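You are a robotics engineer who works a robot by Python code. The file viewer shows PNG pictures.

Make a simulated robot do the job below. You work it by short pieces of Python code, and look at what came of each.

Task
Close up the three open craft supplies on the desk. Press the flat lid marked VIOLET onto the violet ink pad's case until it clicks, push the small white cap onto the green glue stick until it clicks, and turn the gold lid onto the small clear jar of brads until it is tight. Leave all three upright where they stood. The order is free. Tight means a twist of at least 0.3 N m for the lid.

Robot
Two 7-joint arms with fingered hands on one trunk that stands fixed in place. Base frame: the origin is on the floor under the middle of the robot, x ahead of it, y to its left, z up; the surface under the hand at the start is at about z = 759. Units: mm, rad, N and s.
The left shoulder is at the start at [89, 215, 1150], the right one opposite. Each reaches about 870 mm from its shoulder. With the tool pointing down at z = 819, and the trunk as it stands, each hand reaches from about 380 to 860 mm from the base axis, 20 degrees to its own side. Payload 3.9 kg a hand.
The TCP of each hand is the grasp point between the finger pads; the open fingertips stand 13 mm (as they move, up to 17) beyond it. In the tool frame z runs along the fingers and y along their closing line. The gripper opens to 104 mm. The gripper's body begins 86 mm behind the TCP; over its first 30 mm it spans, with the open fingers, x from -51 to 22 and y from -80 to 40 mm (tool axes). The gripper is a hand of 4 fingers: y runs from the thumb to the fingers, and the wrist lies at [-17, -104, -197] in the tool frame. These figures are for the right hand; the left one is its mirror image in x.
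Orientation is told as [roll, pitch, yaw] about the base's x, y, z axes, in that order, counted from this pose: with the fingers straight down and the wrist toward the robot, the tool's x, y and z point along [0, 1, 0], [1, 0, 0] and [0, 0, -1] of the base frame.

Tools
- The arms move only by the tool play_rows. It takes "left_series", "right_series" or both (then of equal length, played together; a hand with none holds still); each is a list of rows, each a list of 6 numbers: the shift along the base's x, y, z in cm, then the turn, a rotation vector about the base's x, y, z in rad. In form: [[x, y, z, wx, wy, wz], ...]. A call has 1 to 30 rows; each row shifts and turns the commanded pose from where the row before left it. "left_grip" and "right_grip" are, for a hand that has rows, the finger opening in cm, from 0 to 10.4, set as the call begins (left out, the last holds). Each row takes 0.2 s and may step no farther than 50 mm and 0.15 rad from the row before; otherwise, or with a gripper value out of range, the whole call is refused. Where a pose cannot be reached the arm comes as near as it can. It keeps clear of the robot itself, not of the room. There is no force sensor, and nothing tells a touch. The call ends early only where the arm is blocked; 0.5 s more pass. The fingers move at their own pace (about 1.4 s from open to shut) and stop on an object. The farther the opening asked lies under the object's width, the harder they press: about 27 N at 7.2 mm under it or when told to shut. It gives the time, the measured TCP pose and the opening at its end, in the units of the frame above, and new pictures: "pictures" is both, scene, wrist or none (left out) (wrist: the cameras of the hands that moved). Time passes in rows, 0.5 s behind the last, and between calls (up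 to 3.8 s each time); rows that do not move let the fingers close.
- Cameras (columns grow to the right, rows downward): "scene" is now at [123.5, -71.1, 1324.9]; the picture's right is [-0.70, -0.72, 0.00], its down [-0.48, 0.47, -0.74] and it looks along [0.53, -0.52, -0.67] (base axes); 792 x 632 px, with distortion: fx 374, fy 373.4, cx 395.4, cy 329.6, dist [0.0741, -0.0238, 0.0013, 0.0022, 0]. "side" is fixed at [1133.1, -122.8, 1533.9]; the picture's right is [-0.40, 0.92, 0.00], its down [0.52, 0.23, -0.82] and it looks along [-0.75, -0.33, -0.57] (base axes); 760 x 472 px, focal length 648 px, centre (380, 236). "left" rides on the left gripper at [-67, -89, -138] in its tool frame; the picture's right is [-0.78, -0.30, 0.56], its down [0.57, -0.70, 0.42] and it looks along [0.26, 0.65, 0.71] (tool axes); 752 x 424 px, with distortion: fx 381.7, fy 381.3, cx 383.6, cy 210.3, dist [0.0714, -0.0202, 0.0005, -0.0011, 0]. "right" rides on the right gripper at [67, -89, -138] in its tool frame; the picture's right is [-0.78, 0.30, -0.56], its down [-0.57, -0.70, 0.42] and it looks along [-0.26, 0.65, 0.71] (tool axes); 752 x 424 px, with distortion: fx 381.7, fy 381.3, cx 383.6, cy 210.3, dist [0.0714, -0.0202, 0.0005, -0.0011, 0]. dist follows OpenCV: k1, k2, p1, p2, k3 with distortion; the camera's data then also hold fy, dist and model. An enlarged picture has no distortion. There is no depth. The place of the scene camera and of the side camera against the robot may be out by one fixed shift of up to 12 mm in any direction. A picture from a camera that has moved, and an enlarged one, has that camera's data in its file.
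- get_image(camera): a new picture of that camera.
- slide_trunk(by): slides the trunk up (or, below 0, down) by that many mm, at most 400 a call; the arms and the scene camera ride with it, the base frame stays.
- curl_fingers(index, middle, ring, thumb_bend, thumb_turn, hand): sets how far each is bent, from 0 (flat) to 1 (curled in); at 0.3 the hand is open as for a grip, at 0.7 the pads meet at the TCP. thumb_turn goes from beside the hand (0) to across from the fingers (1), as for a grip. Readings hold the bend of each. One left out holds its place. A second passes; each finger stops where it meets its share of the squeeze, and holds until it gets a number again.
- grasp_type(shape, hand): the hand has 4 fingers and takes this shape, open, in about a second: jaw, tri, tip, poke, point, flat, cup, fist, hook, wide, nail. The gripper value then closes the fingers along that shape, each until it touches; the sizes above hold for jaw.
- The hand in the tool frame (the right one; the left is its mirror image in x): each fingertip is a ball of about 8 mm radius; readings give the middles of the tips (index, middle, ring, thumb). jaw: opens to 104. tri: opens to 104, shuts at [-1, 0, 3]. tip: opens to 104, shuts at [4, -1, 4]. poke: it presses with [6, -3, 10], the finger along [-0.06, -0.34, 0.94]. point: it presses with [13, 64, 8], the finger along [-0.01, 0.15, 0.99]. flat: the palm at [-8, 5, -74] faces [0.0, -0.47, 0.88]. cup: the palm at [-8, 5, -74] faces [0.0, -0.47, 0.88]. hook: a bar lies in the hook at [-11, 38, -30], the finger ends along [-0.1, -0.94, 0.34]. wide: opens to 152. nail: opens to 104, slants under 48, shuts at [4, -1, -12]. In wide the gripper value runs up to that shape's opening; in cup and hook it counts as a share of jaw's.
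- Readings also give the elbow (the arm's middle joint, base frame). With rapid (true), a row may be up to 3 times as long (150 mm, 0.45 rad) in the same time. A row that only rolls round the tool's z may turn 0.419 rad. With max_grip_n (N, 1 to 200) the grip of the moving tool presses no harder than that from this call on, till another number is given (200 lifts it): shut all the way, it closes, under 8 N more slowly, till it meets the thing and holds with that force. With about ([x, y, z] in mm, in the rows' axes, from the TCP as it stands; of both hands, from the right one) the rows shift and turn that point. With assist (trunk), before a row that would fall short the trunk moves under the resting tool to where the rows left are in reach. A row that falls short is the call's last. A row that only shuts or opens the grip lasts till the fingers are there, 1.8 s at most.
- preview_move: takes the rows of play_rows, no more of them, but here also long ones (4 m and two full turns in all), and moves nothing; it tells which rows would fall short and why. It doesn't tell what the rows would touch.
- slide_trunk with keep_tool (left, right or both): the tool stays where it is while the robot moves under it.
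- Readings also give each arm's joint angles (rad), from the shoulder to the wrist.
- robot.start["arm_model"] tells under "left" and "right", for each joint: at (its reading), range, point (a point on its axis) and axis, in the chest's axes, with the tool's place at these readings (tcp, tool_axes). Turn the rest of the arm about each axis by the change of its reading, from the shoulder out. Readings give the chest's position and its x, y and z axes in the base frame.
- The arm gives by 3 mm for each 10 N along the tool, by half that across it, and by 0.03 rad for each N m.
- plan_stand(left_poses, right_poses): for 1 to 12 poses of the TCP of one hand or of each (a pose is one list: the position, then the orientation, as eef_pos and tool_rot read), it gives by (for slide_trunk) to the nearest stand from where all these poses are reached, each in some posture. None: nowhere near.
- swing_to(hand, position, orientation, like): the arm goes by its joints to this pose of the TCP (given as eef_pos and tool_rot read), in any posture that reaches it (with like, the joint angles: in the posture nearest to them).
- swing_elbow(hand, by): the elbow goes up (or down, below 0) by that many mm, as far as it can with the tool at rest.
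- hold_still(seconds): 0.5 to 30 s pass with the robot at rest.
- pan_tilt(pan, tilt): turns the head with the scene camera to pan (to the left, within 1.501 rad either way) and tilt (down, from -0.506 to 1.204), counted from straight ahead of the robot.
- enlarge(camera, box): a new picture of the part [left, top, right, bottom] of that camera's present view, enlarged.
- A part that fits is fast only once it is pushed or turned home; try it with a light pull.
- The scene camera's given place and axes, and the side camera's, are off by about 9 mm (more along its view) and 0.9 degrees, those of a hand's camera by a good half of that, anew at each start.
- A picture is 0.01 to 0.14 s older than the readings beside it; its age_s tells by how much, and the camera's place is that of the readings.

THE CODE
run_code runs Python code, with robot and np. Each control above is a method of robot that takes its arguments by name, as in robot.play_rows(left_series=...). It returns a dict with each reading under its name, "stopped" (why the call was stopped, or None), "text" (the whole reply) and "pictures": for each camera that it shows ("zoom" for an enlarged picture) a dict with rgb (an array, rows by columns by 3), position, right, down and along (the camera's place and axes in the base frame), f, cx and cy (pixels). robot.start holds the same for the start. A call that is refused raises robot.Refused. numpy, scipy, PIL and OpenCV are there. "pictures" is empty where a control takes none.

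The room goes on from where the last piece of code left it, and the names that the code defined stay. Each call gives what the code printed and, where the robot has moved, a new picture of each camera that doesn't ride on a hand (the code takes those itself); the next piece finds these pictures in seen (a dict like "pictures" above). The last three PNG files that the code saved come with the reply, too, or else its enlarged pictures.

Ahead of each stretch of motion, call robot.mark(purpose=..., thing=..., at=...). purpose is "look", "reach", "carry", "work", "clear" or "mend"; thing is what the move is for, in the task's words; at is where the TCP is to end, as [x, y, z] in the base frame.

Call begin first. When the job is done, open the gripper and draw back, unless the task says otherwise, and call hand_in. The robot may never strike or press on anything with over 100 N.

Request:
begin()

```text
The code runs in /workdir/runs/start0.
time: 0.0
left_eef_pos: [604.7, -36.0, 1189.1]
left_tool_rot: [-0.001, -0.001, 0.001]
left_finger_gap: 103.6
left_shape: jaw
left_bend: [0.3, 0.3, 0.3, 0.3, 0.98]
left_fingertips: [[-11.6, 59.2, 3.2], [10.9, 59.7, 3.9], [34.8, 60.0, -0.1], [0.2, -60.0, 1.8]]
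left_joint angles: [1.977, 0.716, -1.243, 1.176, -1.696, 1.522, -2.246]
left_elbow: [334.5, 268.6, 1288.3]
right_eef_pos: [377.5, -450.1, 1019.6]
right_tool_rot: [-0.001, 0.0, -0.001]
right_finger_gap: 103.5
right_shape: jaw
right_bend: [0.3, 0.3, 0.3, 0.3, 0.98]
right_fingertips: [[12.4, 59.0, 2.4], [-11.6, 60.4, 4.0], [-35.6, 58.6, -0.1], [-0.1, -58.8, 1.1]]
right_joint angles: [-0.117, 0.855, 0.953, 2.072, -1.97, 1.848, 3.011]
right_elbow: [58.7, -456.0, 950.3]
trunk travel left (down, up): [-575.0, 365.0]
chest position: [-0.2, -0.2, 1121.8]
chest axes: [[1.0, 0.0002, -0.0002], [-0.0002, 1.0, 0.0001], [0.0002, -0.0001, 1.0]]
head pan, tilt: [-0.768, 0.735]
at 0 s; pictures: scene, side
```

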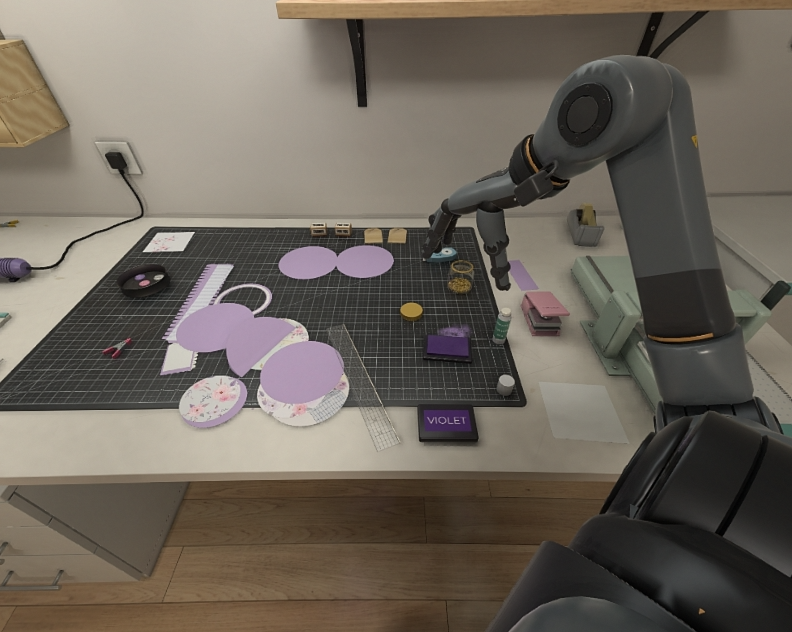

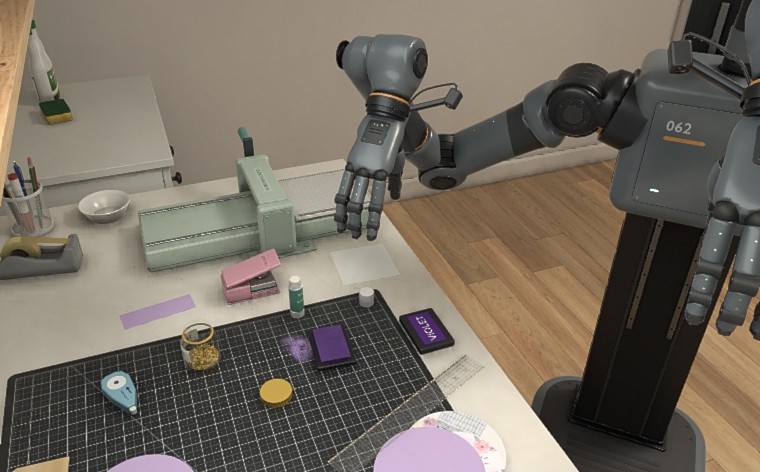

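```python
import json
s=robot.start
print(s.keys())
for k,v in s.items():
    if k not in('pictures','text'): print(k, v)
for c,p in s['pictures'].items():
    print(c,{k:(v if k!='rgb' else v.shape) for k,v in p.items()})
from PIL import Image
z1=robot.enlarge(camera='scene',box=[390,240,550,460])
z2=robot.enlarge(camera='side',box=[160,260,470,420])
for z in (z1,z2):
    print({k:(v if k!='rgb' else v.shape) for k,v in z['pictures']['zoom'].items()})
```

```text
dict_keys(['stopped', 'text', 'time', 'left_eef_pos', 'left_tool_rot', 'left_finger_gap', 'left_shape', 'left_bend', 'left_fingertips', 'left_joint angles', 'left_elbow', 'right_eef_pos', 'right_tool_rot', 'right_finger_gap', 'right_shape', 'right_bend', 'right_fingertips', 'right_joint angles', 'right_elbow', 'trunk travel left (down, up)', 'chest position', 'chest axes', 'head pan, tilt', 'pictures', 'arm_model'])
stopped None
time 0.0
left_eef_pos [604.7, -36.0, 1189.1]
left_tool_rot [-0.001, -0.001, 0.001]
left_finger_gap 103.6
left_shape jaw
left_bend [0.3, 0.3, 0.3, 0.3, 0.98]
left_fingertips [[-11.6, 59.2, 3.2], [10.9, 59.7, 3.9], [34.8, 60.0, -0.1], [0.2, -60.0, 1.8]]
left_joint angles [1.977, 0.716, -1.243, 1.176, -1.696, 1.522, -2.246]
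left_elbow [334.5, 268.6, 1288.3]
right_eef_pos [377.5, -450.1, 1019.6]
right_tool_rot [-0.001, 0.0, -0.001]
right_finger_gap 103.5
right_shape jaw
right_bend [0.3, 0.3, 0.3, 0.3, 0.98]
right_fingertips [[12.4, 59.0, 2.4], [-11.6, 60.4, 4.0], [-35.6, 58.6, -0.1], [-0.1, -58.8, 1.1]]
right_joint angles [-0.117, 0.855, 0.953, 2.072, -1.97, 1.848, 3.011]
right_elbow [58.7, -456.0, 950.3]
trunk travel left (down, up) [-575.0, 365.0]
chest position [-0.2, -0.2, 1121.8]
chest axes [[1.0, 0.0002, -0.0002], [-0.0002, 1.0, 0.0001], [0.0002, -0.0001, 1.0]]
head pan, tilt [-0.768, 0.735]
arm_model {'left': {'at': [1.97798, 0.71558, -1.24215, 1.17653, -1.69663, 1.52263, -2.24659], 'range': [[-1.15192, 2.96706], [-0.40143, 2.56563], [-2.56563, 2.56563], [0.03491, 2.51327], [-2.86234, 2.86234], [-2.00713, 2.00713], [-3.00197, 3.00197]], 'point': [[69.8, 153.7, 0.1], [88.7, 214.7, 27.4], [161.6, 238.9, 67.8], [338.2, 266.8, 167.2], [416.5, 200.5, 214.8], [500.7, -18.6, 264.2], [533.8, -18.5, 220.3]], 'axis': [[0.0, -0.9554, -0.2954], [-0.3961, -0.2712, 0.8772], [-0.84, -0.2788, -0.4655], [0.4946, -0.0407, -0.8682], [-0.5287, 0.7788, -0.3377], [0.6224, 0.6262, 0.4697], [-0.602, -0.0005, 0.7985]], 'slides': [False, False, False, False, False, False, False], 'tcp': [605.2, -35.3, 67.7], 'tool_axes': [[-0.001, 1.0, -0.0001], [1.0, 0.001, 0.0003], [0.0003, -0.0001, -1.0]]}, 'right': {'at': [-0.11764, 0.85539, 0.95347, 2.07223, -1.96978, 1.84918, 3.00999], 'range': [[-1.15192, 2.96706], [-0.40143, 2.56563], [-2.56563, 2.56563], [0.03491, 2.51327], [-2.86234, 2.86234], [-2.00713, 2.00713], [-3.00197, 3.00197]], 'point': [[69.8, -153.4, 0.1], [67.4, -222.8, 0.2], [58.8, -288.2, -56.2], [57.2, -457.2, -171.5], [128.6, -498.5, -94.1], [273.2, -466.5, 94.5], [306.3, -466.5, 50.6]], 'axis': [[0.0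, -0.9553, 0.2957], [-0.9931, 0.0347, 0.112], [-0.0997, -0.7532, -0.6502], [-0.7741, -0.3519, 0.5263], [0.5962, -0.1254, 0.793], [0.1043, 0.9915, 0.0784], [0.6016, -0.0002, -0.7988]], 'slides': [False, False, False, False, False, False, False], 'tcp': [377.6, -449.8, -102.1], 'tool_axes': [[-0.0005, 1.0, -0.0006], [1.0, 0.0005, -0.0002], [-0.0002, -0.0006, -1.0]]}}
scene {'position': array([ 123.5,  -71.1, 1324.9]), 'right': array([-0.6951, -0.7189,  0.    ]), 'down': array([-0.482 ,  0.4661, -0.742 ]), 'along': array([ 0.5334, -0.5158, -0.6705]), 'f': 374.0, 'cx': 395.4, 'cy': 329.6, 'fy': 373.4, 'dist': array([ 0.0741, -0.0238,  0.0013,  0.0022,  0.    ]), 'model': 'radial', 'age_s': 0.032, 'rgb': (632, 792, 3)}
right {'position': array([ 289.2, -383.6, 1157.8]), 'right': array([ 0.2983, -0.7749,  0.5573]), 'down': array([-0.7008, -0.5742, -0.4233]), 'along': array([ 0.648 , -0.2643, -0.7143]), 'f': 381.7, 'cx': 383.6, 'cy': 210.3, 'fy': 381.3, 'dist': array([ 0.0714, -0.0202,  0.0005, -0.0011,  0.    ]), 'model': 'radial', 'age_s': 0.035, 'rgb': (424, 752, 3)}
left {'position': array([ 516.8, -102.1, 1327.2]), 'right': array([-0.2952, -0.7755, -0.5581]), 'down': array([-0.7018,  0.5724, -0.424 ]), 'along': array([ 0.6484,  0.2665, -0.7132]), 'f': 381.7, 'cx': 383.6, 'cy': 210.3, 'fy': 381.3, 'dist': array([ 0.0714, -0.0202,  0.0005, -0.0011,  0.    ]), 'model': 'radial', 'age_s': 0.017, 'rgb': (424, 752, 3)}
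side {'position': array([1133.1, -122.8, 1533.9]), 'right': array([-0.4024,  0.9155,  0.    ]), 'down': array([ 0.521 ,  0.229 , -0.8223]), 'along': array([-0.7527, -0.3309, -0.5691]), 'f': 648.4, 'cx': 380.0, 'cy': 236.0, 'age_s': 0.034, 'rgb': (472, 760, 3)}
{'position': array([ 123.5,  -71.1, 1324.9]), 'right': array([-0.6951, -0.7189,  0.    ]), 'down': array([-0.482 ,  0.4661, -0.742 ]), 'along': array([ 0.5334, -0.5158, -0.6705]), 'f': 1080.6, 'cx': 183.6, 'cy': 258.4, 'age_s': 0.032, 'rgb': (632, 792, 3)}
{'position': array([1133.1, -122.8, 1533.9]), 'right': array([-0.4024,  0.9155,  0.    ]), 'down': array([ 0.521 ,  0.229 , -0.8223]), 'along': array([-0.7527, -0.3309, -0.5691]), 'f': 1589.6, 'cx': 539.4, 'cy': -19.0, 'age_s': 0.034, 'rgb': (472, 760, 3)}
at 0 s; pictures: 002_zoom.png, 003_zoom.png
```

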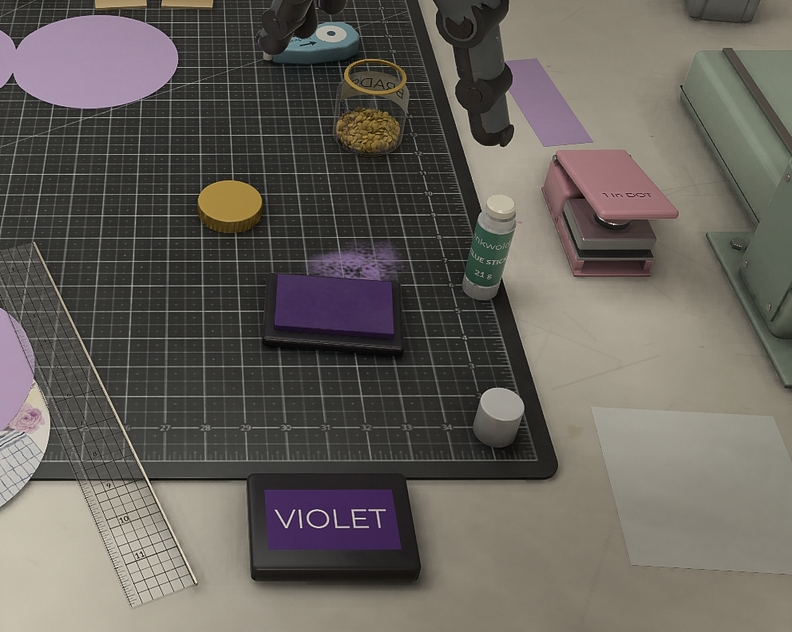

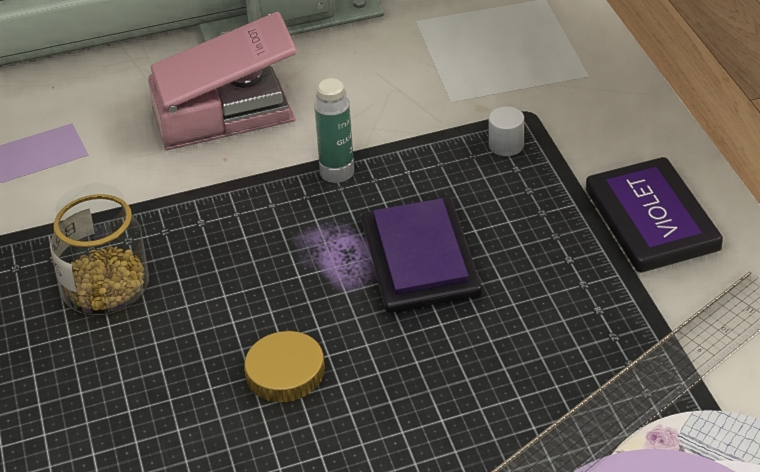

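```python
import cv2, os
from scipy.spatial.transform import Rotation as Rot
from scipy.optimize import least_squares
np.set_printoptions(precision=2,suppress=True,linewidth=150)
def save(p,name,scale=1):
    a=p['rgb'] if isinstance(p,dict) else p
    im=Image.fromarray(np.asarray(a).astype(np.uint8))
    if scale!=1: im=im.resize((int(im.width*scale),int(im.height*scale)),Image.LANCZOS)
    im.save(name)
def zoom(cam,box):
    return robot.enlarge(camera=cam,box=[float(b) for b in box])['pictures']['zoom']
def KD(p):
    K=np.array([[p['f'],0,p['cx']],[0,p.get('fy',p['f']),p['cy']],[0,0,1.]])
    return K,np.array(p.get('dist',np.zeros(5)),float)
def Rc(p):
    M=np.array([p['right'],p['down'],p['along']],float)
    u,_,vt=np.linalg.svd(M); return u@vt
def ray(p,uv):
    K,D=KD(p)
    n=cv2.undistortPoints(np.array([[uv]],float),K,D)[0,0]
    d=Rc(p).T@np.array([n[0],n[1],1.]); return np.array(p['position'],float),d/np.linalg.norm(d)
def onz(p,uv,z):
    o,d=ray(p,uv); return o+d*(z-o[2])/d[2]
def proj(p,X):
    K,D=KD(p); X=np.atleast_2d(np.array(X,float))
    Xc=(X-p['position'])@Rc(p).T
    return cv2.projectPoints(Xc,np.zeros(3),np.zeros(3),K,D)[0][:,0]
def tri(obs):
    A=np.zeros((3,3));b=np.zeros(3)
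    rs=[ray(p,uv) for p,uv in obs]
    for o,d in rs:
        M=np.eye(3)-np.outer(d,d);A+=M;b+=M@o
    X=np.linalg.solve(A,b)
    return X,[float(np.linalg.norm(np.cross(X-o,d))) for o,d in rs]
S0=robot.start['pictures']
save(S0['right'],'r0.png');save(S0['left'],'l0.png')
```

```text
at 0 s; pictures: r0.png, l0.png
```

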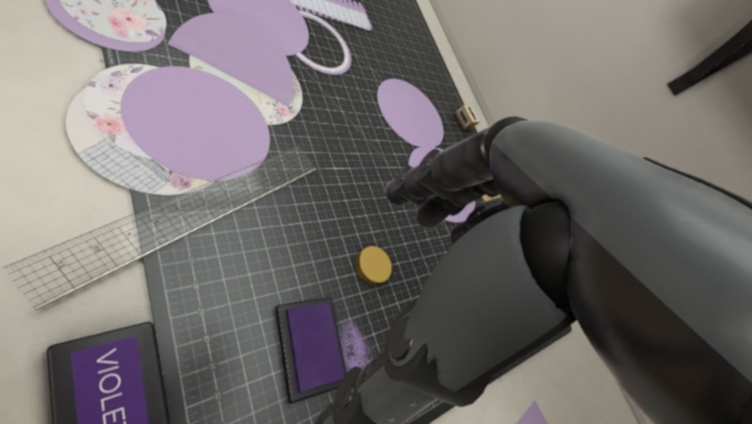

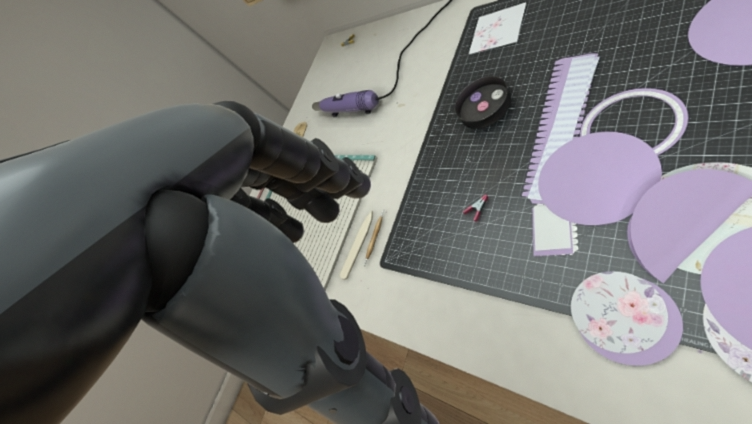

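```python
Z={}
Z['sc_a']=zoom('scene',[392,245,524,350])
Z['sc_b']=zoom('scene',[405,300,537,405])
Z['sc_c']=zoom('scene',[400,360,532,465])
for k in Z: save(Z[k],k+'.png',1.5)
```

```text
at 0 s; pictures: sc_a.png, sc_b.png, sc_c.png
```

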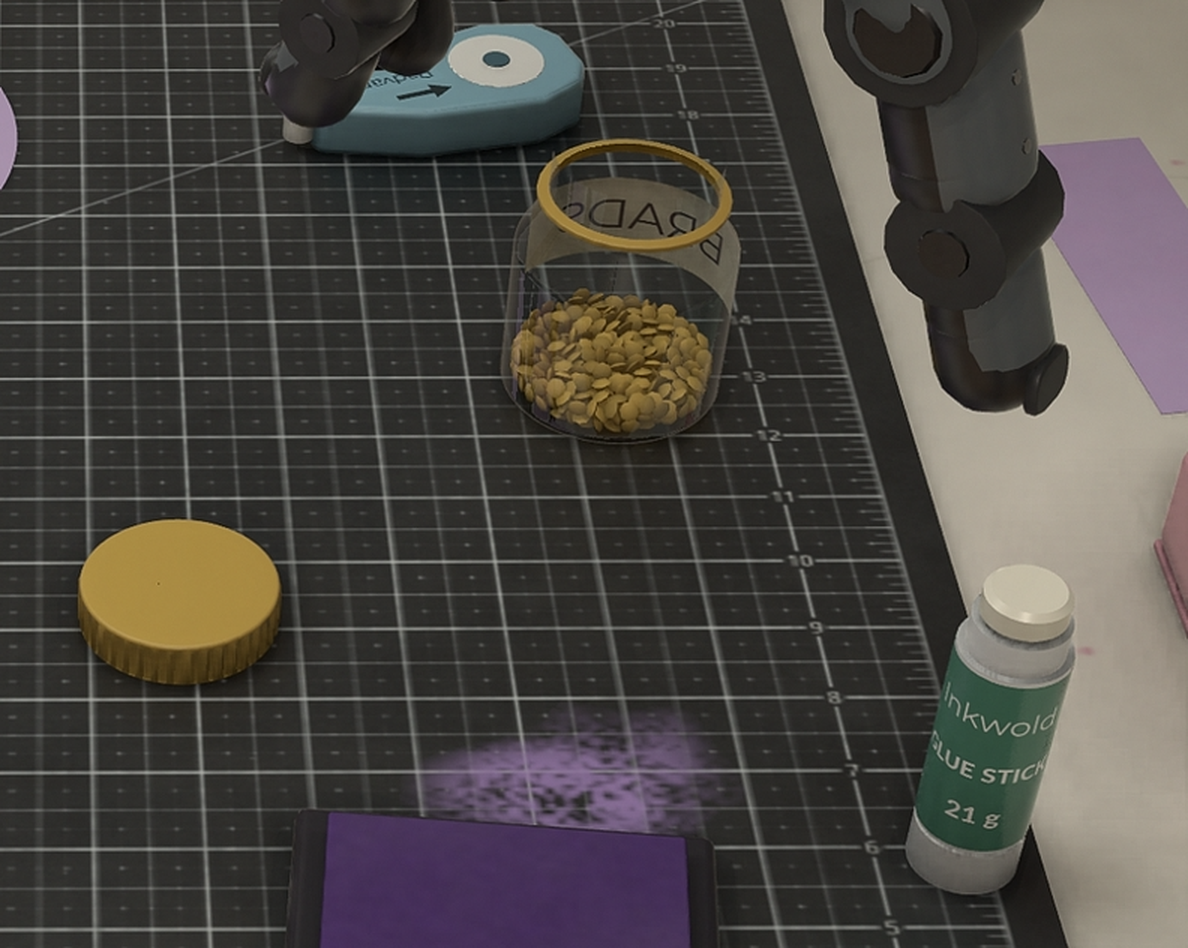

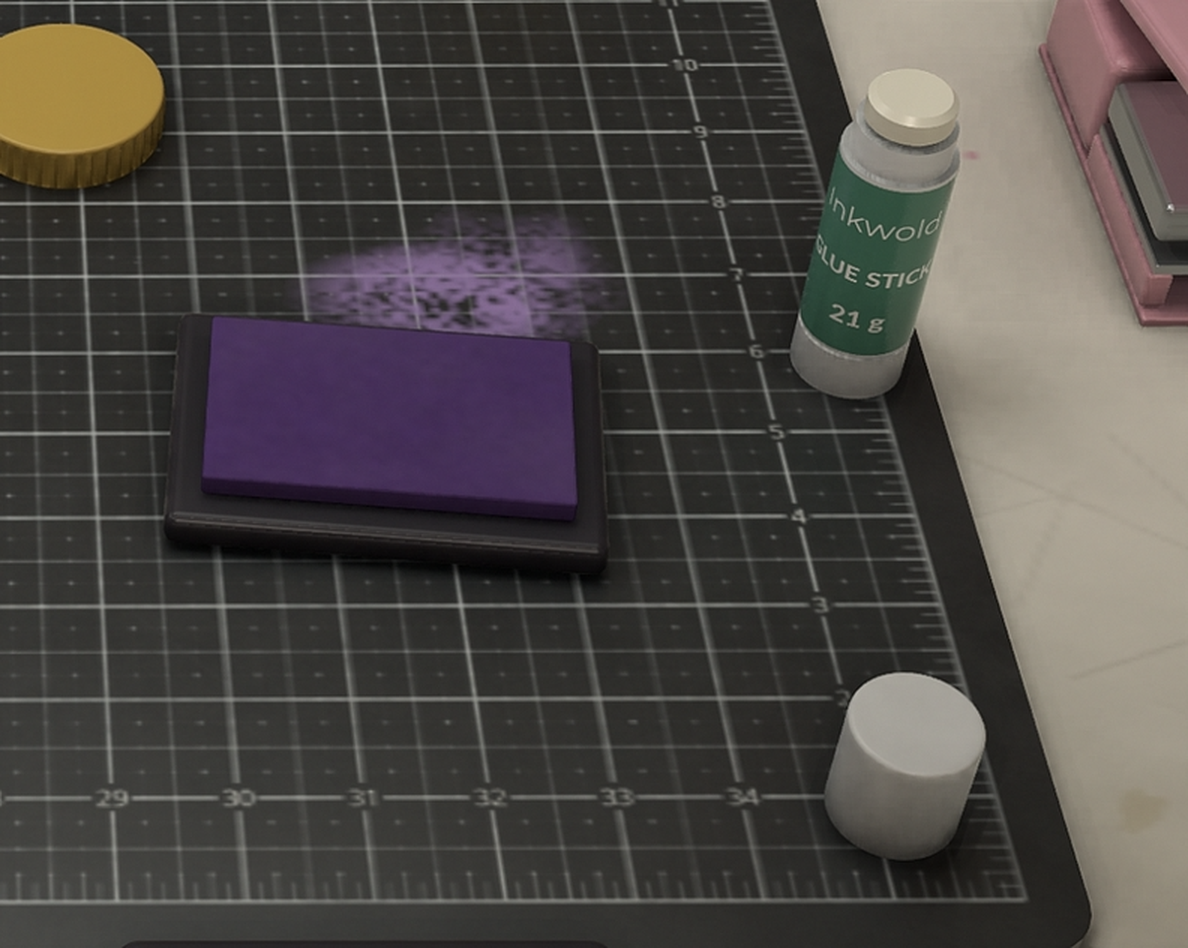

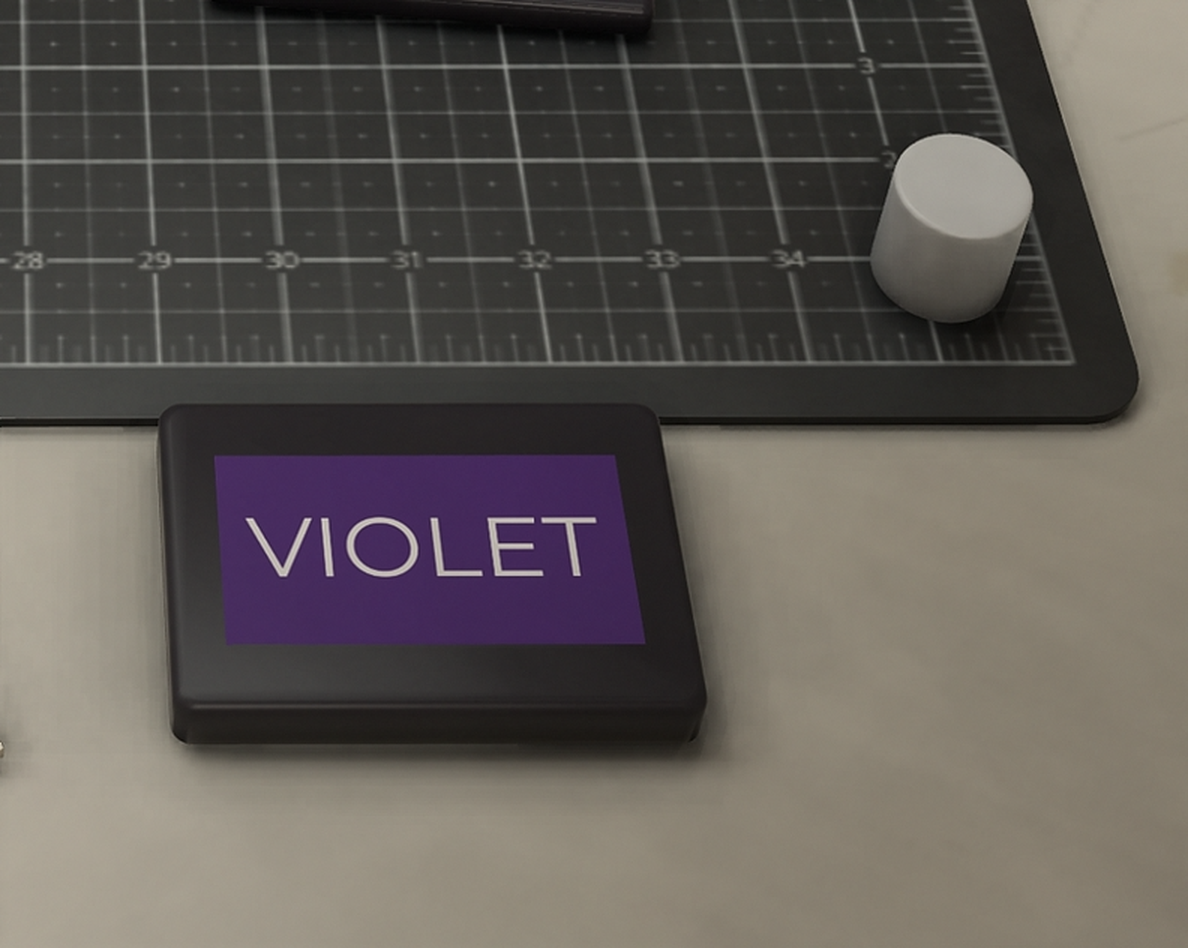

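```python
Z['si_a']=zoom('side',[172,315,312,412])
Z['si_b']=zoom('side',[262,270,402,375])
Z['si_c']=zoom('side',[340,280,470,360])
for k in ['si_a','si_b','si_c']: save(Z[k],k+'.png',1.5)
```

```text
at 0 s; pictures: si_a.png, si_b.png, si_c.png
```

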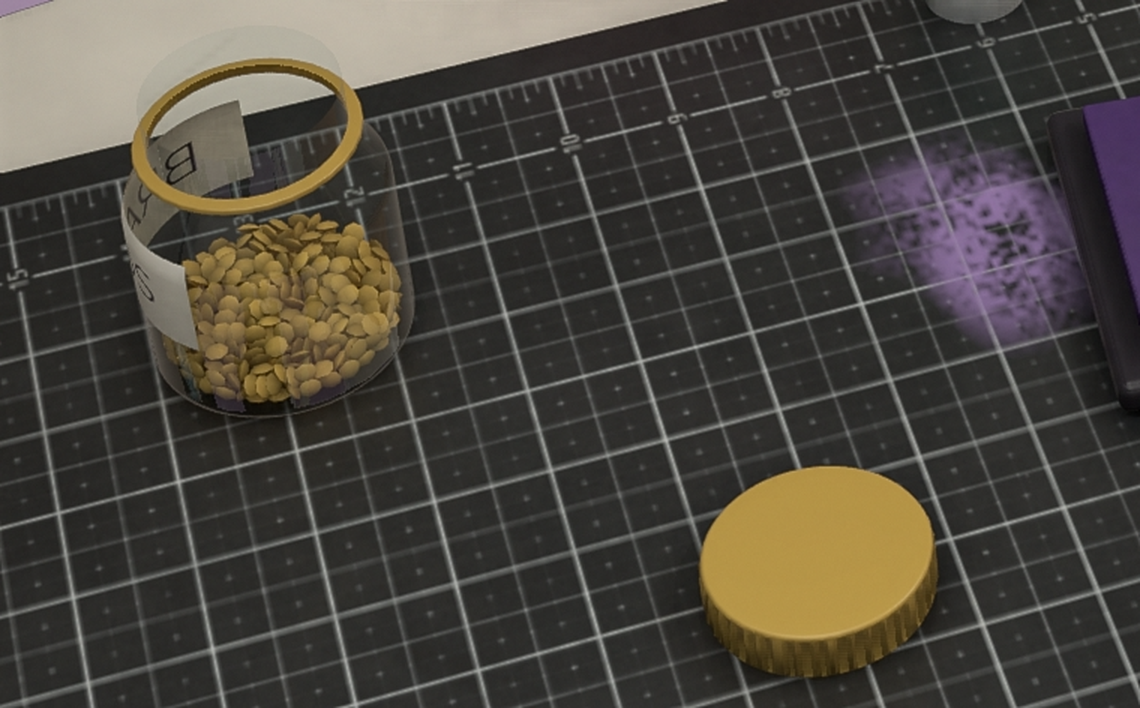

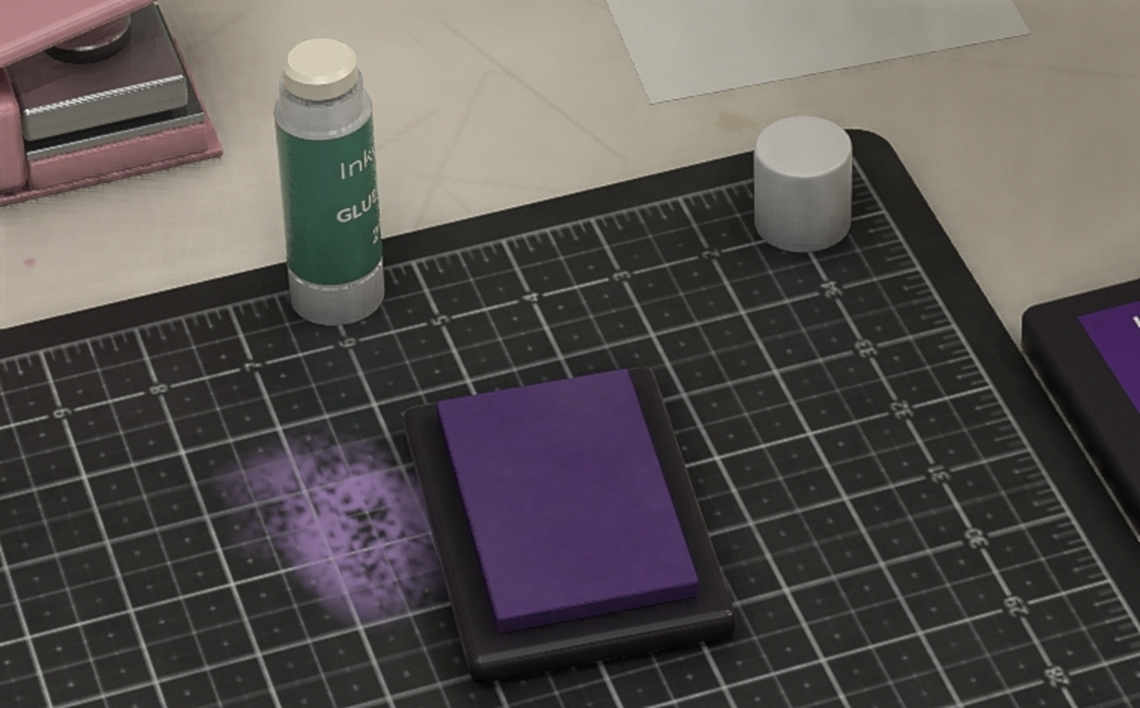

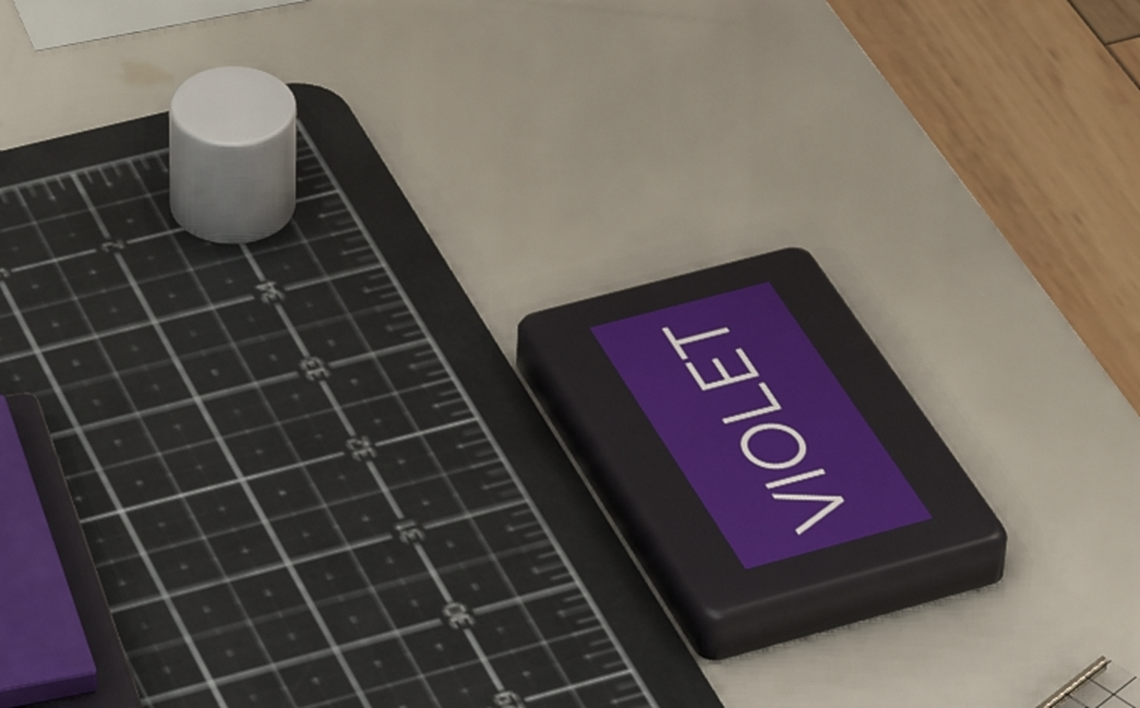

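```python
def u15(uv,s=1.5): return (np.array(uv,float)+0.5)/s-0.5
G={'sc_b':{(29,1):(112,799),(30,1):(238,798),(31,1):(364,798),(32,1):(490,798),(33,1):(617,798),(34,1):(744,798),(35,3):(821,605),(35,4):(798,516),(35,5):(777,432),(35,6):(757,352),(35,7):(737,275),(35,8):(718,202),(35,9):(700,132),(35,10):(684,65),(36,0):(1026,900)},
'sc_a':{(35,10):(800,561),(35,11):(783,497),(35,12):(769,436),(35,13):(755,376),(35,18):(688,115),(35,19):(676,68),(35,20):(664,23)},
'si_b':{(35,9):(62,413),(35,8):(158,389),(35,7):(254,367),(35,6):(347,343),(35,5):(440,320),(35,4):(531,297),(35,3):(621,276),(35,2):(711,254),(34,1):(831,290),(33,1):(865,349),(32,1):(901,410),(31,1):(938,473),(30,1):(976,538),(29,1):(1015,606),(28,1):(1056,677)},
'si_a':{(35,15):(18,277),(35,12):(353,196),(35,11):(463,171),(35,10):(571,144),(35,9):(677,118),(35,8):(782,93)}}
def simfit(A,B):
    A=np.array(A,float);B=np.array(B,float)
    a=A[:,0]+1j*A[:,1];b=B[:,0]+1j*B[:,1]
    M=np.c_[a,np.ones_like(a)];c=np.linalg.lstsq(M,b,rcond=None)[0]
    return abs(c[0]),np.angle(c[0]),c[1],np.abs(M@c-b).max()
for pre in('sc','si'):
    A=[];B=[]
    for k in G:
        if k.startswith(pre):
            for g,uv in G[k].items():
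                A.append((g[0]-32,g[1]-6));B.append(onz(Z[k],u15(uv),759)[:2])
    print(pre,simfit(A,B))
print('gold lid top',tri([(Z['sc_a'],u15((180,584))),(Z['si_a'],u15((818,552)))]))
print('jar ring',tri([(Z['sc_a'],u15((635,194))),(Z['si_a'],u15((248,135)))]))
print('glue top',tri([(Z['sc_b'],u15((912,94))),(Z['si_b'],u15((321,60)))]))
print('cap top',tri([(Z['sc_b'],u15((916,724))),(Z['si_b'],u15((803,146)))]))
print('pad',tri([(Z['sc_b'],u15((202,478))),(Z['si_b'],u15((697,581)))]),tri([(Z['sc_b'],u15((570,342))),(Z['si_b'],u15((438,402)))]))
print('lid',tri([(Z['sc_c'],u15((215,456))),(Z['si_c'],u15((746,569)))]),tri([(Z['sc_c'],u15((645,644))),(Z['si_c'],u15((769,282)))]))
```

```text
sc (np.float64(27.854387864999726), np.float64(-2.343847791544498), np.complex128(468.68404126045965-573.4030779609423j), np.float64(4.235308947895315))
si (np.float64(25.226220515203277), np.float64(-2.3630732403073518), np.complex128(460.1761375626696-545.4623598673019j), np.float64(1.7267093179074657))
gold lid top (array([ 574.36, -548.51,  783.7 ]), [9.641916594969782, 9.641916594969825])
jar ring (array([ 557.66, -696.47,  836.48]), [13.08642921378434, 13.086429213784262])
glue top (array([ 388.21, -617.69,  847.88]), [13.148352831595757, 13.148352831595863])
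cap top (array([ 307.11, -520.41,  787.52]), [11.214187028821284, 11.214187028821192])
pad (array([ 460.76, -476.61,  779.98]), [8.62596454776285, 8.625964547763191]) (array([ 429.47, -565.54,  781.7 ]), [11.247115066526638, 11.247115066526762])
lid (array([ 377.05, -378.49,  767.77]), [7.24597956936998, 7.245979569370149]) (array([ 293.22, -405.4 ,  764.89]), [8.523238292886154, 8.523238292886145])
at 0 s; pictures: none, as the robot has not moved
```

```python
from scipy.ndimage import map_coordinates, gaussian_filter
GS=25.4
# mat frame: X=u*GS, Y=v*GS, Z up.  pose = (R cam<-mat, C cam centre in mat)
def withpose(p,R,C):
    q=dict(p);q['right'],q['down'],q['along']=R[0],R[1],R[2];q['position']=np.array(C,float);return q
def pnp(obs,R0,C0):
    def f(x):
        R=Rot.from_rotvec(x[:3]).as_matrix()@R0;C=C0+x[3:]
        return np.concatenate([(proj(withpose(p,R,C),X)[0]-uv) for p,X,uv in obs])
    r=least_squares(f,np.zeros(6),x_scale=[.001]*3+[1]*3)
    return Rot.from_rotvec(r.x[:3]).as_matrix()@R0,C0+r.x[3:],np.sqrt(np.mean(r.fun**2))
th0=-2.356
def Rz(a): return Rot.from_rotvec([0,0,a]).as_matrix()
Rbm=Rz(th0); tbm=np.array([462,-552,759.])-Rbm@np.array([32*GS,6*GS,0])
def guess(p): return Rc(p)@Rbm, Rbm.T@(np.array(p['position'])-tbm)
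def gridobs(p,R,C,win,step=0.25,ur=(0,36),vr=(0,23),mask=None):
    q=withpose(p,R,C);img=p['rgb'].astype(float);g=gaussian_filter(img.mean(2),0.6);H,W=g.shape
    sat=img.max(2)-img.min(2)
    P=[];Dv=[]
    for u in range(ur[0],ur[1]):
        for v in np.arange(vr[0],vr[1],step)+step/2:
            P.append((u,v,0));Dv.append((0,1,0))
    for v in range(vr[0]+1,vr[1]):
        for u in np.arange(ur[0],ur[1],step)+step/2:
            P.append((u,v,0));Dv.append((1,0,0))
    P=np.array(P,float)*GS;Dv=np.array(Dv,float)
    Xc=(P-C)@R.T;ok=(Xc[:,2]>30)&(np.abs(Xc[:,0]/Xc[:,2])<1.25)&(np.abs(Xc[:,1]/Xc[:,2])<1.1);P=P[ok];Dv=Dv[ok]
    a=proj(q,P);ok=(a[:,0]>8)&(a[:,0]<W-8)&(a[:,1]>8)&(a[:,1]<H-8);P=P[ok];Dv=Dv[ok];a=a[ok]
    if len(P)==0: return P,a,a
    Nv=Dv[:,[1,0,2]]
    ts=np.linspace(-win,win,41);prof=0;st=0
    for l in(-2,-1,0,1,2):
        pts=(P[:,None]+Dv[:,None]*l+Nv[:,None]*ts[None,:,None]).reshape(-1,3)
        uv=proj(q,pts);prof=prof+map_coordinates(g,[uv[:,1],uv[:,0]],order=1,mode='nearest').reshape(len(P),-1)/5
        st=st+map_coordinates(sat,[uv[:,1],uv[:,0]],order=1,mode='nearest').reshape(len(P),-1)/5
    k=prof.argmax(1);mx=prof.max(1);lo=np.maximum(prof[:,:4].mean(1),prof[:,-4:].mean(1))
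    ok=(k>4)&(k<36)&(mx-lo>8)&(lo<125)&(st.max(1)<25)
    w=np.clip(prof-(lo+0.4*(mx-lo))[:,None],0,None);w[~ok]=1
    off=(w*ts).sum(1)/w.sum(1)
    m=proj(q,P+Nv*off[:,None]);t=proj(q,P+Dv)-a;t/=np.linalg.norm(t,axis=1)[:,None];n=np.c_[-t[:,1],t[:,0]]
    return P[ok],m[ok],n[ok]
def gridfit(ps,R,C,wins=(5,4,3.5,3.5),**kw):
    for win in wins:
        ob=[(p,)+gridobs(p,R,C,win,**kw) for p in ps];ob=[o for o in ob if len(o[1])]
        def f(x):
            R1=Rot.from_rotvec(x[:3]).as_matrix()@R;C1=C+x[3:]
            return np.concatenate([((proj(withpose(p,R1,C1),P)-m)*n).sum(1)*400/p['f'] for p,P,m,n in ob])
        r=least_squares(f,np.zeros(6),x_scale=[.001]*3+[1]*3,loss='cauchy',f_scale=0.2)
        R=Rot.from_rotvec(r.x[:3]).as_matrix()@R;C=C+r.x[3:]
    return R,C,(len(r.fun),float(np.median(np.abs(r.fun))))
PM={}
for pre,cam in(('sc','scene'),('si','side')):
    obs=[(Z[k],np.array([g[0]*GS,g[1]*GS,0]),u15(uv)) for k in G if k.startswith(pre) for g,uv in G[k].items()]
    R,C,e=pnp(obs,*guess(S0[cam]));print(cam,e,C,guess(S0[cam])[1])
    R,C,e=gridfit([Z[k] for k in Z if k.startswith(pre)],R,C);print(e,C)
    R,C,e=gridfit([Z[k] for k in Z if k.startswith(pre)]+[S0[cam]],R,C);print(e,C)
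    PM[cam]=(R,C)
    Rb=Rc(S0[cam]).T@R;print(' base<-mat rotvec deg',np.degrees(Rot.from_matrix(Rb@Rbm.T).as_rotvec()),'pt',S0[cam]['position']+Rb@(np.array([32*GS,6*GS,0])-C))
print(np.linalg.norm(PM['scene'][1]-PM['side'][1]),np.linalg.norm(S0['scene']['position']-S0['side']['position']))
```

```text
scene 0.3527683995623575 [ 701.02 -395.74  547.16] [ 712.   -426.98  565.9 ]
(1450, 0.0267513732127274) [ 700.94 -395.86  547.54]
(3323, 0.0969625982251569) [ 700.53 -395.62  547.15]
 base<-mat rotvec deg [-1.15 -0.86  0.88] pt [ 447.09 -543.95  791.97]
side 0.35874586442204376 [ 25.74 348.05 769.23] [ 34.8 323.6 774.9]
(996, 0.008382834059310108) [ 27.95 348.58 771.22]
(2552, 0.07395973680577353) [ 25.44 347.66 768.12]
 base<-mat rotvec deg [-0.23 -1.09  0.27] pt [ 455.15 -548.    754.37]
1028.1177814886362 1032.301336819826
at 0 s; pictures: none, as the robot has not moved
```

```python
def KD(p):
    K=np.array([[p['f'],0,p['cx']-0.5],[0,p.get('fy',p['f']),p['cy']-0.5],[0,0,1.]])
    return K,np.array(p.get('dist',np.zeros(5)),float)
def u15(uv,s=1.5): return (np.array(uv,float)+0.5)/s-0.5
Z['sc_d']=zoom('scene',[0,220,260,420]);Z['sc_e']=zoom('scene',[250,220,420,420])
Z['si_d']=zoom('side',[0,340,200,472]);Z['si_e']=zoom('side',[200,360,420,472])
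for pre,cam in(('sc','scene'),('si','side')):
    R,C=PM[cam]
    R,C,e=gridfit([Z[k] for k in Z if k.startswith(pre)],R,C);print(e,C)
    PM[cam]=(R,C)
    R2,C2,e=gridfit([S0[cam]],R,C);print('full',e,C2,np.degrees(Rot.from_matrix(R2@R.T).as_rotvec()))
    Rb=Rc(S0[cam]).T@R;print(' base<-mat rotvec deg',np.degrees(Rot.from_matrix(Rb@Rbm.T).as_rotvec()),'pt',S0[cam]['position']+Rb@(np.array([32*GS,6*GS,0])-C))
ZM={k:withpose(Z[k],*PM['scene' if k.startswith('sc') else 'side']) for k in Z}
T=lambda a,ua,b,ub: tri([(ZM[a],u15(ua)),(ZM[b],u15(ub))])
print('gold lid top',T('sc_a',(180,584),'si_a',(818,552)))
print('jar ring',T('sc_a',(635,194),'si_a',(248,135)))
print('glue top',T('sc_b',(912,94),'si_b',(321,60)))
print('cap top',T('sc_b',(916,724),'si_b',(803,146)))
pad=[T('sc_b',(202,478),'si_b',(697,581)),T('sc_b',(577,505),'si_b',(628,369)),T('sc_b',(570,342),'si_b',(438,402)),T('sc_b',(213,317),'si_b',(497,620))]
lab=[T('sc_c',(226,644),'si_c',(932,518)),T('sc_c',(645,644),'si_c',(769,282)),T('sc_c',(615,455),'si_c',(590,327)),T('sc_c',(215,456),'si_c',(746,569))]
for x in pad+lab: print(x)
save(np.zeros((8,8,3)),'x.png')
```

```text
(5715, 0.02242989130626388) [ 700.73 -395.91  547.64]
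full (2101, 0.11710981751071158) [ 700.77 -394.78  548.41] [0.08 0.01 0.02]
 base<-mat rotvec deg [-1.19 -0.81  0.88] pt [ 446.92 -544.38  791.5 ]
(2487, 0.009350980947798694) [ 27.99 348.41 771.19]
full (1596, 0.026860697530189916) [ 28.53 348.54 771.75] [ 0.04 -0.02  0.01]
 base<-mat rotvec deg [-0.33 -0.95  0.33] pt [ 454.91 -547.64  753.74]
gold lid top (array([732.96, 232.36,  11.12]), [0.10330496092521263, 0.10330496092562168])
jar ring (array([850.08, 326.57,  60.18]), [0.19858484476788382, 0.19858484476773094])
glue top (array([908.26, 149.33,  79.59]), [0.23833929130294973, 0.2383392913030288])
cap top (array([892.78,  22.54,  26.52]), [0.061282351642566575, 0.06128235164261732])
(array([758.79, 100.27,  14.22]), [0.23704201642224407, 0.23704201642238942])
(array([837.69,  91.5 ,  14.46]), [0.21886050082917363, 0.21886050082940423])
(array([843.03, 140.71,  14.46]), [0.20627724655513713, 0.20627724655503352])
(array([764.02, 149.56,  14.08]), [0.05112717298300754, 0.0511271729827982])
(array([745.42, -67.36,   9.09]), [0.036187376736082584, 0.03618737673617855])
(array([820.29, -67.49,   9.1 ]), [0.005200569382477309, 0.005200569382586312])
(array([820.45, -27.55,   9.23]), [0.010679532643184747, 0.010679532643308834])
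(array([745.55, -27.51,   9.  ]), [0.08687969567931322, 0.08687969567916605])
at 0 s; pictures: x.png
```

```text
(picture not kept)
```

```python
pad=np.array([x[0] for x in pad]);lab=np.array([x[0] for x in lab])
zr=zoom('right',[20,200,420,424]);zr2=zoom('right',[130,20,460,260])
zl=zoom('left',[380,0,752,260]);zl2=zoom('left',[380,120,700,340])
save(zr,'zr.png',1.5);save(zl2,'zl.png',1.5)
r0=S0['right']
obs=[(r0,np.array([732.96,232.36,11.12]),np.array([375,263.5])),(r0,pad[0],np.array([289.5,309])),(r0,pad[1],np.array([300,392])),(r0,pad[3],np.array([331,303])),(r0,lab[3],np.array([136,336])),(r0,lab[0],np.array([70,353]))]
R,C,e=pnp(obs,*guess(r0));print(e,C,guess(r0)[1])
R,C,e=gridfit([zr,zr2],R,C);print(e,C)
R,C,e=gridfit([zr,zr2],R,C);print(e,C)
PM['right0']=(R,C)
Rb=Rc(r0).T@R;print(' base<-mat rotvec deg',np.degrees(Rot.from_matrix(Rb@Rbm.T).as_rotvec()),'pt',r0['position']+Rb@(np.array([32*GS,6*GS,0])-C))
```

```text
0.5865077518798215 [784.62 -89.42 387.8 ] [815.86 -88.87 398.8 ]
(2079, 0.027359874805183315) [808.65 -75.58 397.42]
(2079, 0.027359971549170525) [808.65 -75.58 397.42]
 base<-mat rotvec deg [ 0.32  0.32 -0.2 ] pt [ 444.7  -546.04  758.59]
at 0 s; pictures: zr.png, zl.png
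```

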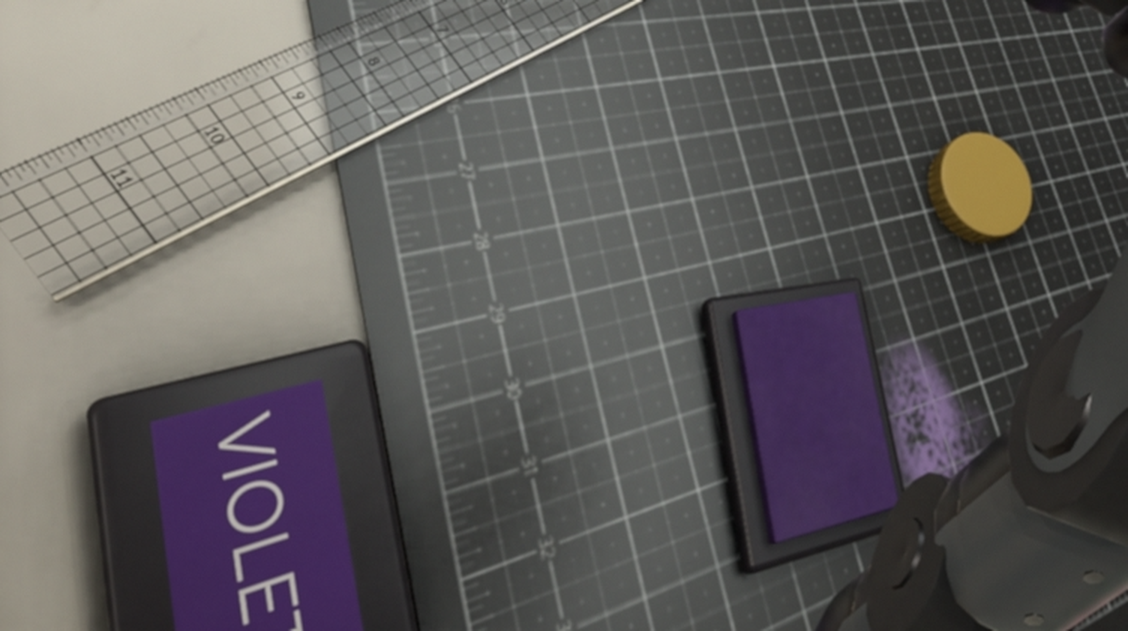

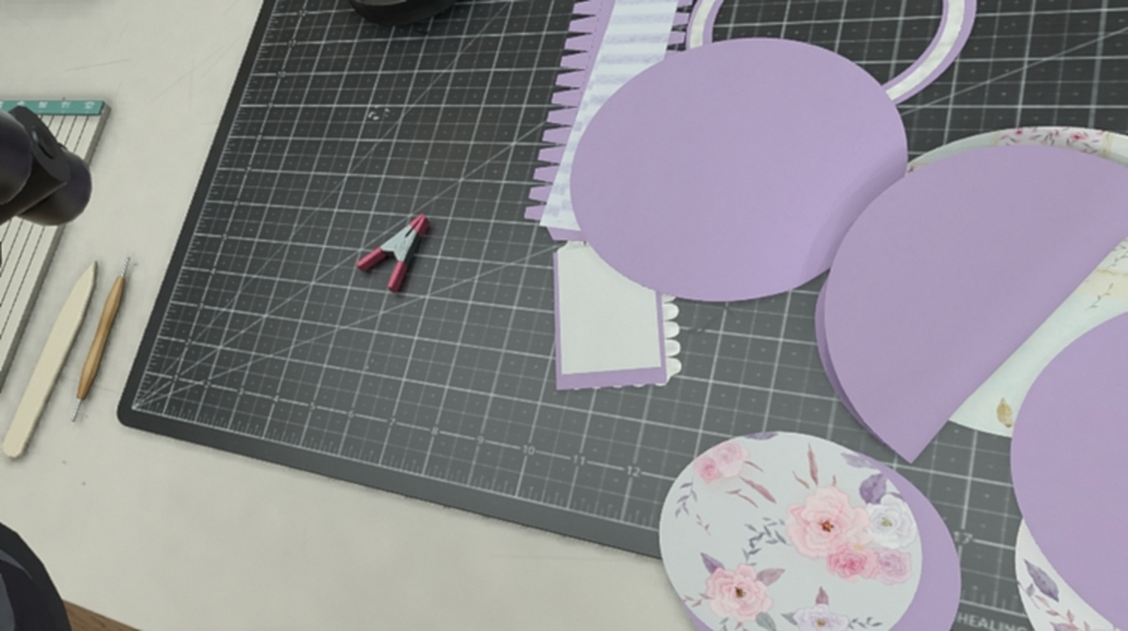

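```python
obs=[(zl2,np.array([g[0]*GS,g[1]*GS,0]),u15(uv)) for g,uv in {(0,0):(134,408),(10,1):(528,451),(11,1):(579,460),(12,1):(633,471),(1,12):(282,74),(8,1):(436,432),(17,1):(962,538),(5,1):(313,407)}.items()]
R,C,e=pnp(obs,*guess(S0['left']));print(e,C,guess(S0['left'])[1])
R,C,e=gridfit([zl,zl2],R,C);print(e,C)
PM['left0']=(R,C)
Rb=Rc(S0['left']).T@R;print(' base<-mat rotvec deg',np.degrees(Rot.from_matrix(Rb@Rbm.T).as_rotvec()),'pt',S0['left']['position']+Rb@(np.array([32*GS,6*GS,0])-C))
print('right check',[proj(withpose(zr,*PM['right0']),x)*1.5 for x in (pad[0],pad[1],pad[3],lab[0],lab[3])])
def circ(c,r,z,n=72):
    a=np.linspace(0,2*np.pi,n+1);return np.c_[c[0]+r*np.cos(a),c[1]+r*np.sin(a),np.full(n+1,z)]
def rect(c,a,w,h,z):
    P=np.array([[-1,-1],[1,-1],[1,1],[-1,1],[-1,-1]])*[w/2,h/2]
    P=np.concatenate([np.linspace(P[i],P[i+1],8) for i in range(4)])
    P=P@Rz(a)[:2,:2].T+np.array(c[:2]);return np.c_[P,np.full(len(P),z)]
def overlay(p,curves,name=None,s=1.5,gamma=1,crop=None,col=None):
    im=cv2.resize(np.asarray(p['rgb']).astype(np.uint8),None,fx=s,fy=s,interpolation=cv2.INTER_CUBIC)
    if gamma!=1: im=(255*(im/255.)**gamma).astype(np.uint8)
    im=np.ascontiguousarray(im)
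    cols=[(255,0,0),(0,255,0),(0,200,255),(255,255,0),(255,0,255)]
    for i,c in enumerate(curves):
        uv=(proj(p,c)+0.5)*s-0.5
        if np.abs(uv).max()<1e5: cv2.polylines(im,[np.round(uv*16).astype(np.int32)],False,cols[i%5],1,cv2.LINE_AA,4)
    if crop: im=im[crop[1]:crop[3],crop[0]:crop[2]]
    if name: Image.fromarray(im).save(name)
    return im
padc=pad.mean(0);pada=np.arctan2(*((pad[1]-pad[0]+pad[2]-pad[3])[[1,0]]));labc=lab.mean(0);laba=np.arctan2(*((lab[1]-lab[0]+lab[2]-lab[3])[[1,0]]))
print(padc,np.degrees(pada),labc,np.degrees(laba))
gold=np.array([732.96,232.36]);jar=np.array([850.08,326.57]);glue=np.array([908.26,149.33]);cap=np.array([892.78,22.54])
cv=[circ(gold,24,11.1),circ(gold,24,0),circ(jar,23.5,60.2),circ(jar,28,0),circ(jar,28,48),circ(glue,9,79.6),circ(glue,12.5,0),circ(glue,12.5,64),circ(cap,13.5,26.5),circ(cap,13.5,0),rect(padc,pada,95,65,9),rect(padc,pada,95,65,0)]
overlay(ZM['sc_b'],cv,'a.png',gamma=.7);overlay(ZM['si_b'],cv,'b.png',gamma=.7);overlay(ZM['si_a'],cv,'c.png',gamma=.7)
```

```text
5.403769594035813 [ 387.95 -227.55  556.3 ] [ 455.87 -126.91  568.2 ]
(849, 0.3812150935196985) [ 393.93 -229.38  549.94]
 base<-mat rotvec deg [11.69  3.92  3.4 ] pt [ 479.6  -547.13  675.89]
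right check [array([[735.57, 310.63]]), array([[773.99, 542.67]]), array([[854.1 , 292.24]]), array([[149.82, 421.74]]), array([[320.34, 379.6 ]])]
[800.88 120.51  14.31] -6.368974343149832 [782.93 -47.48   9.11] -0.0638668272272778
at 0 s; pictures: a.png, b.png, c.png
```

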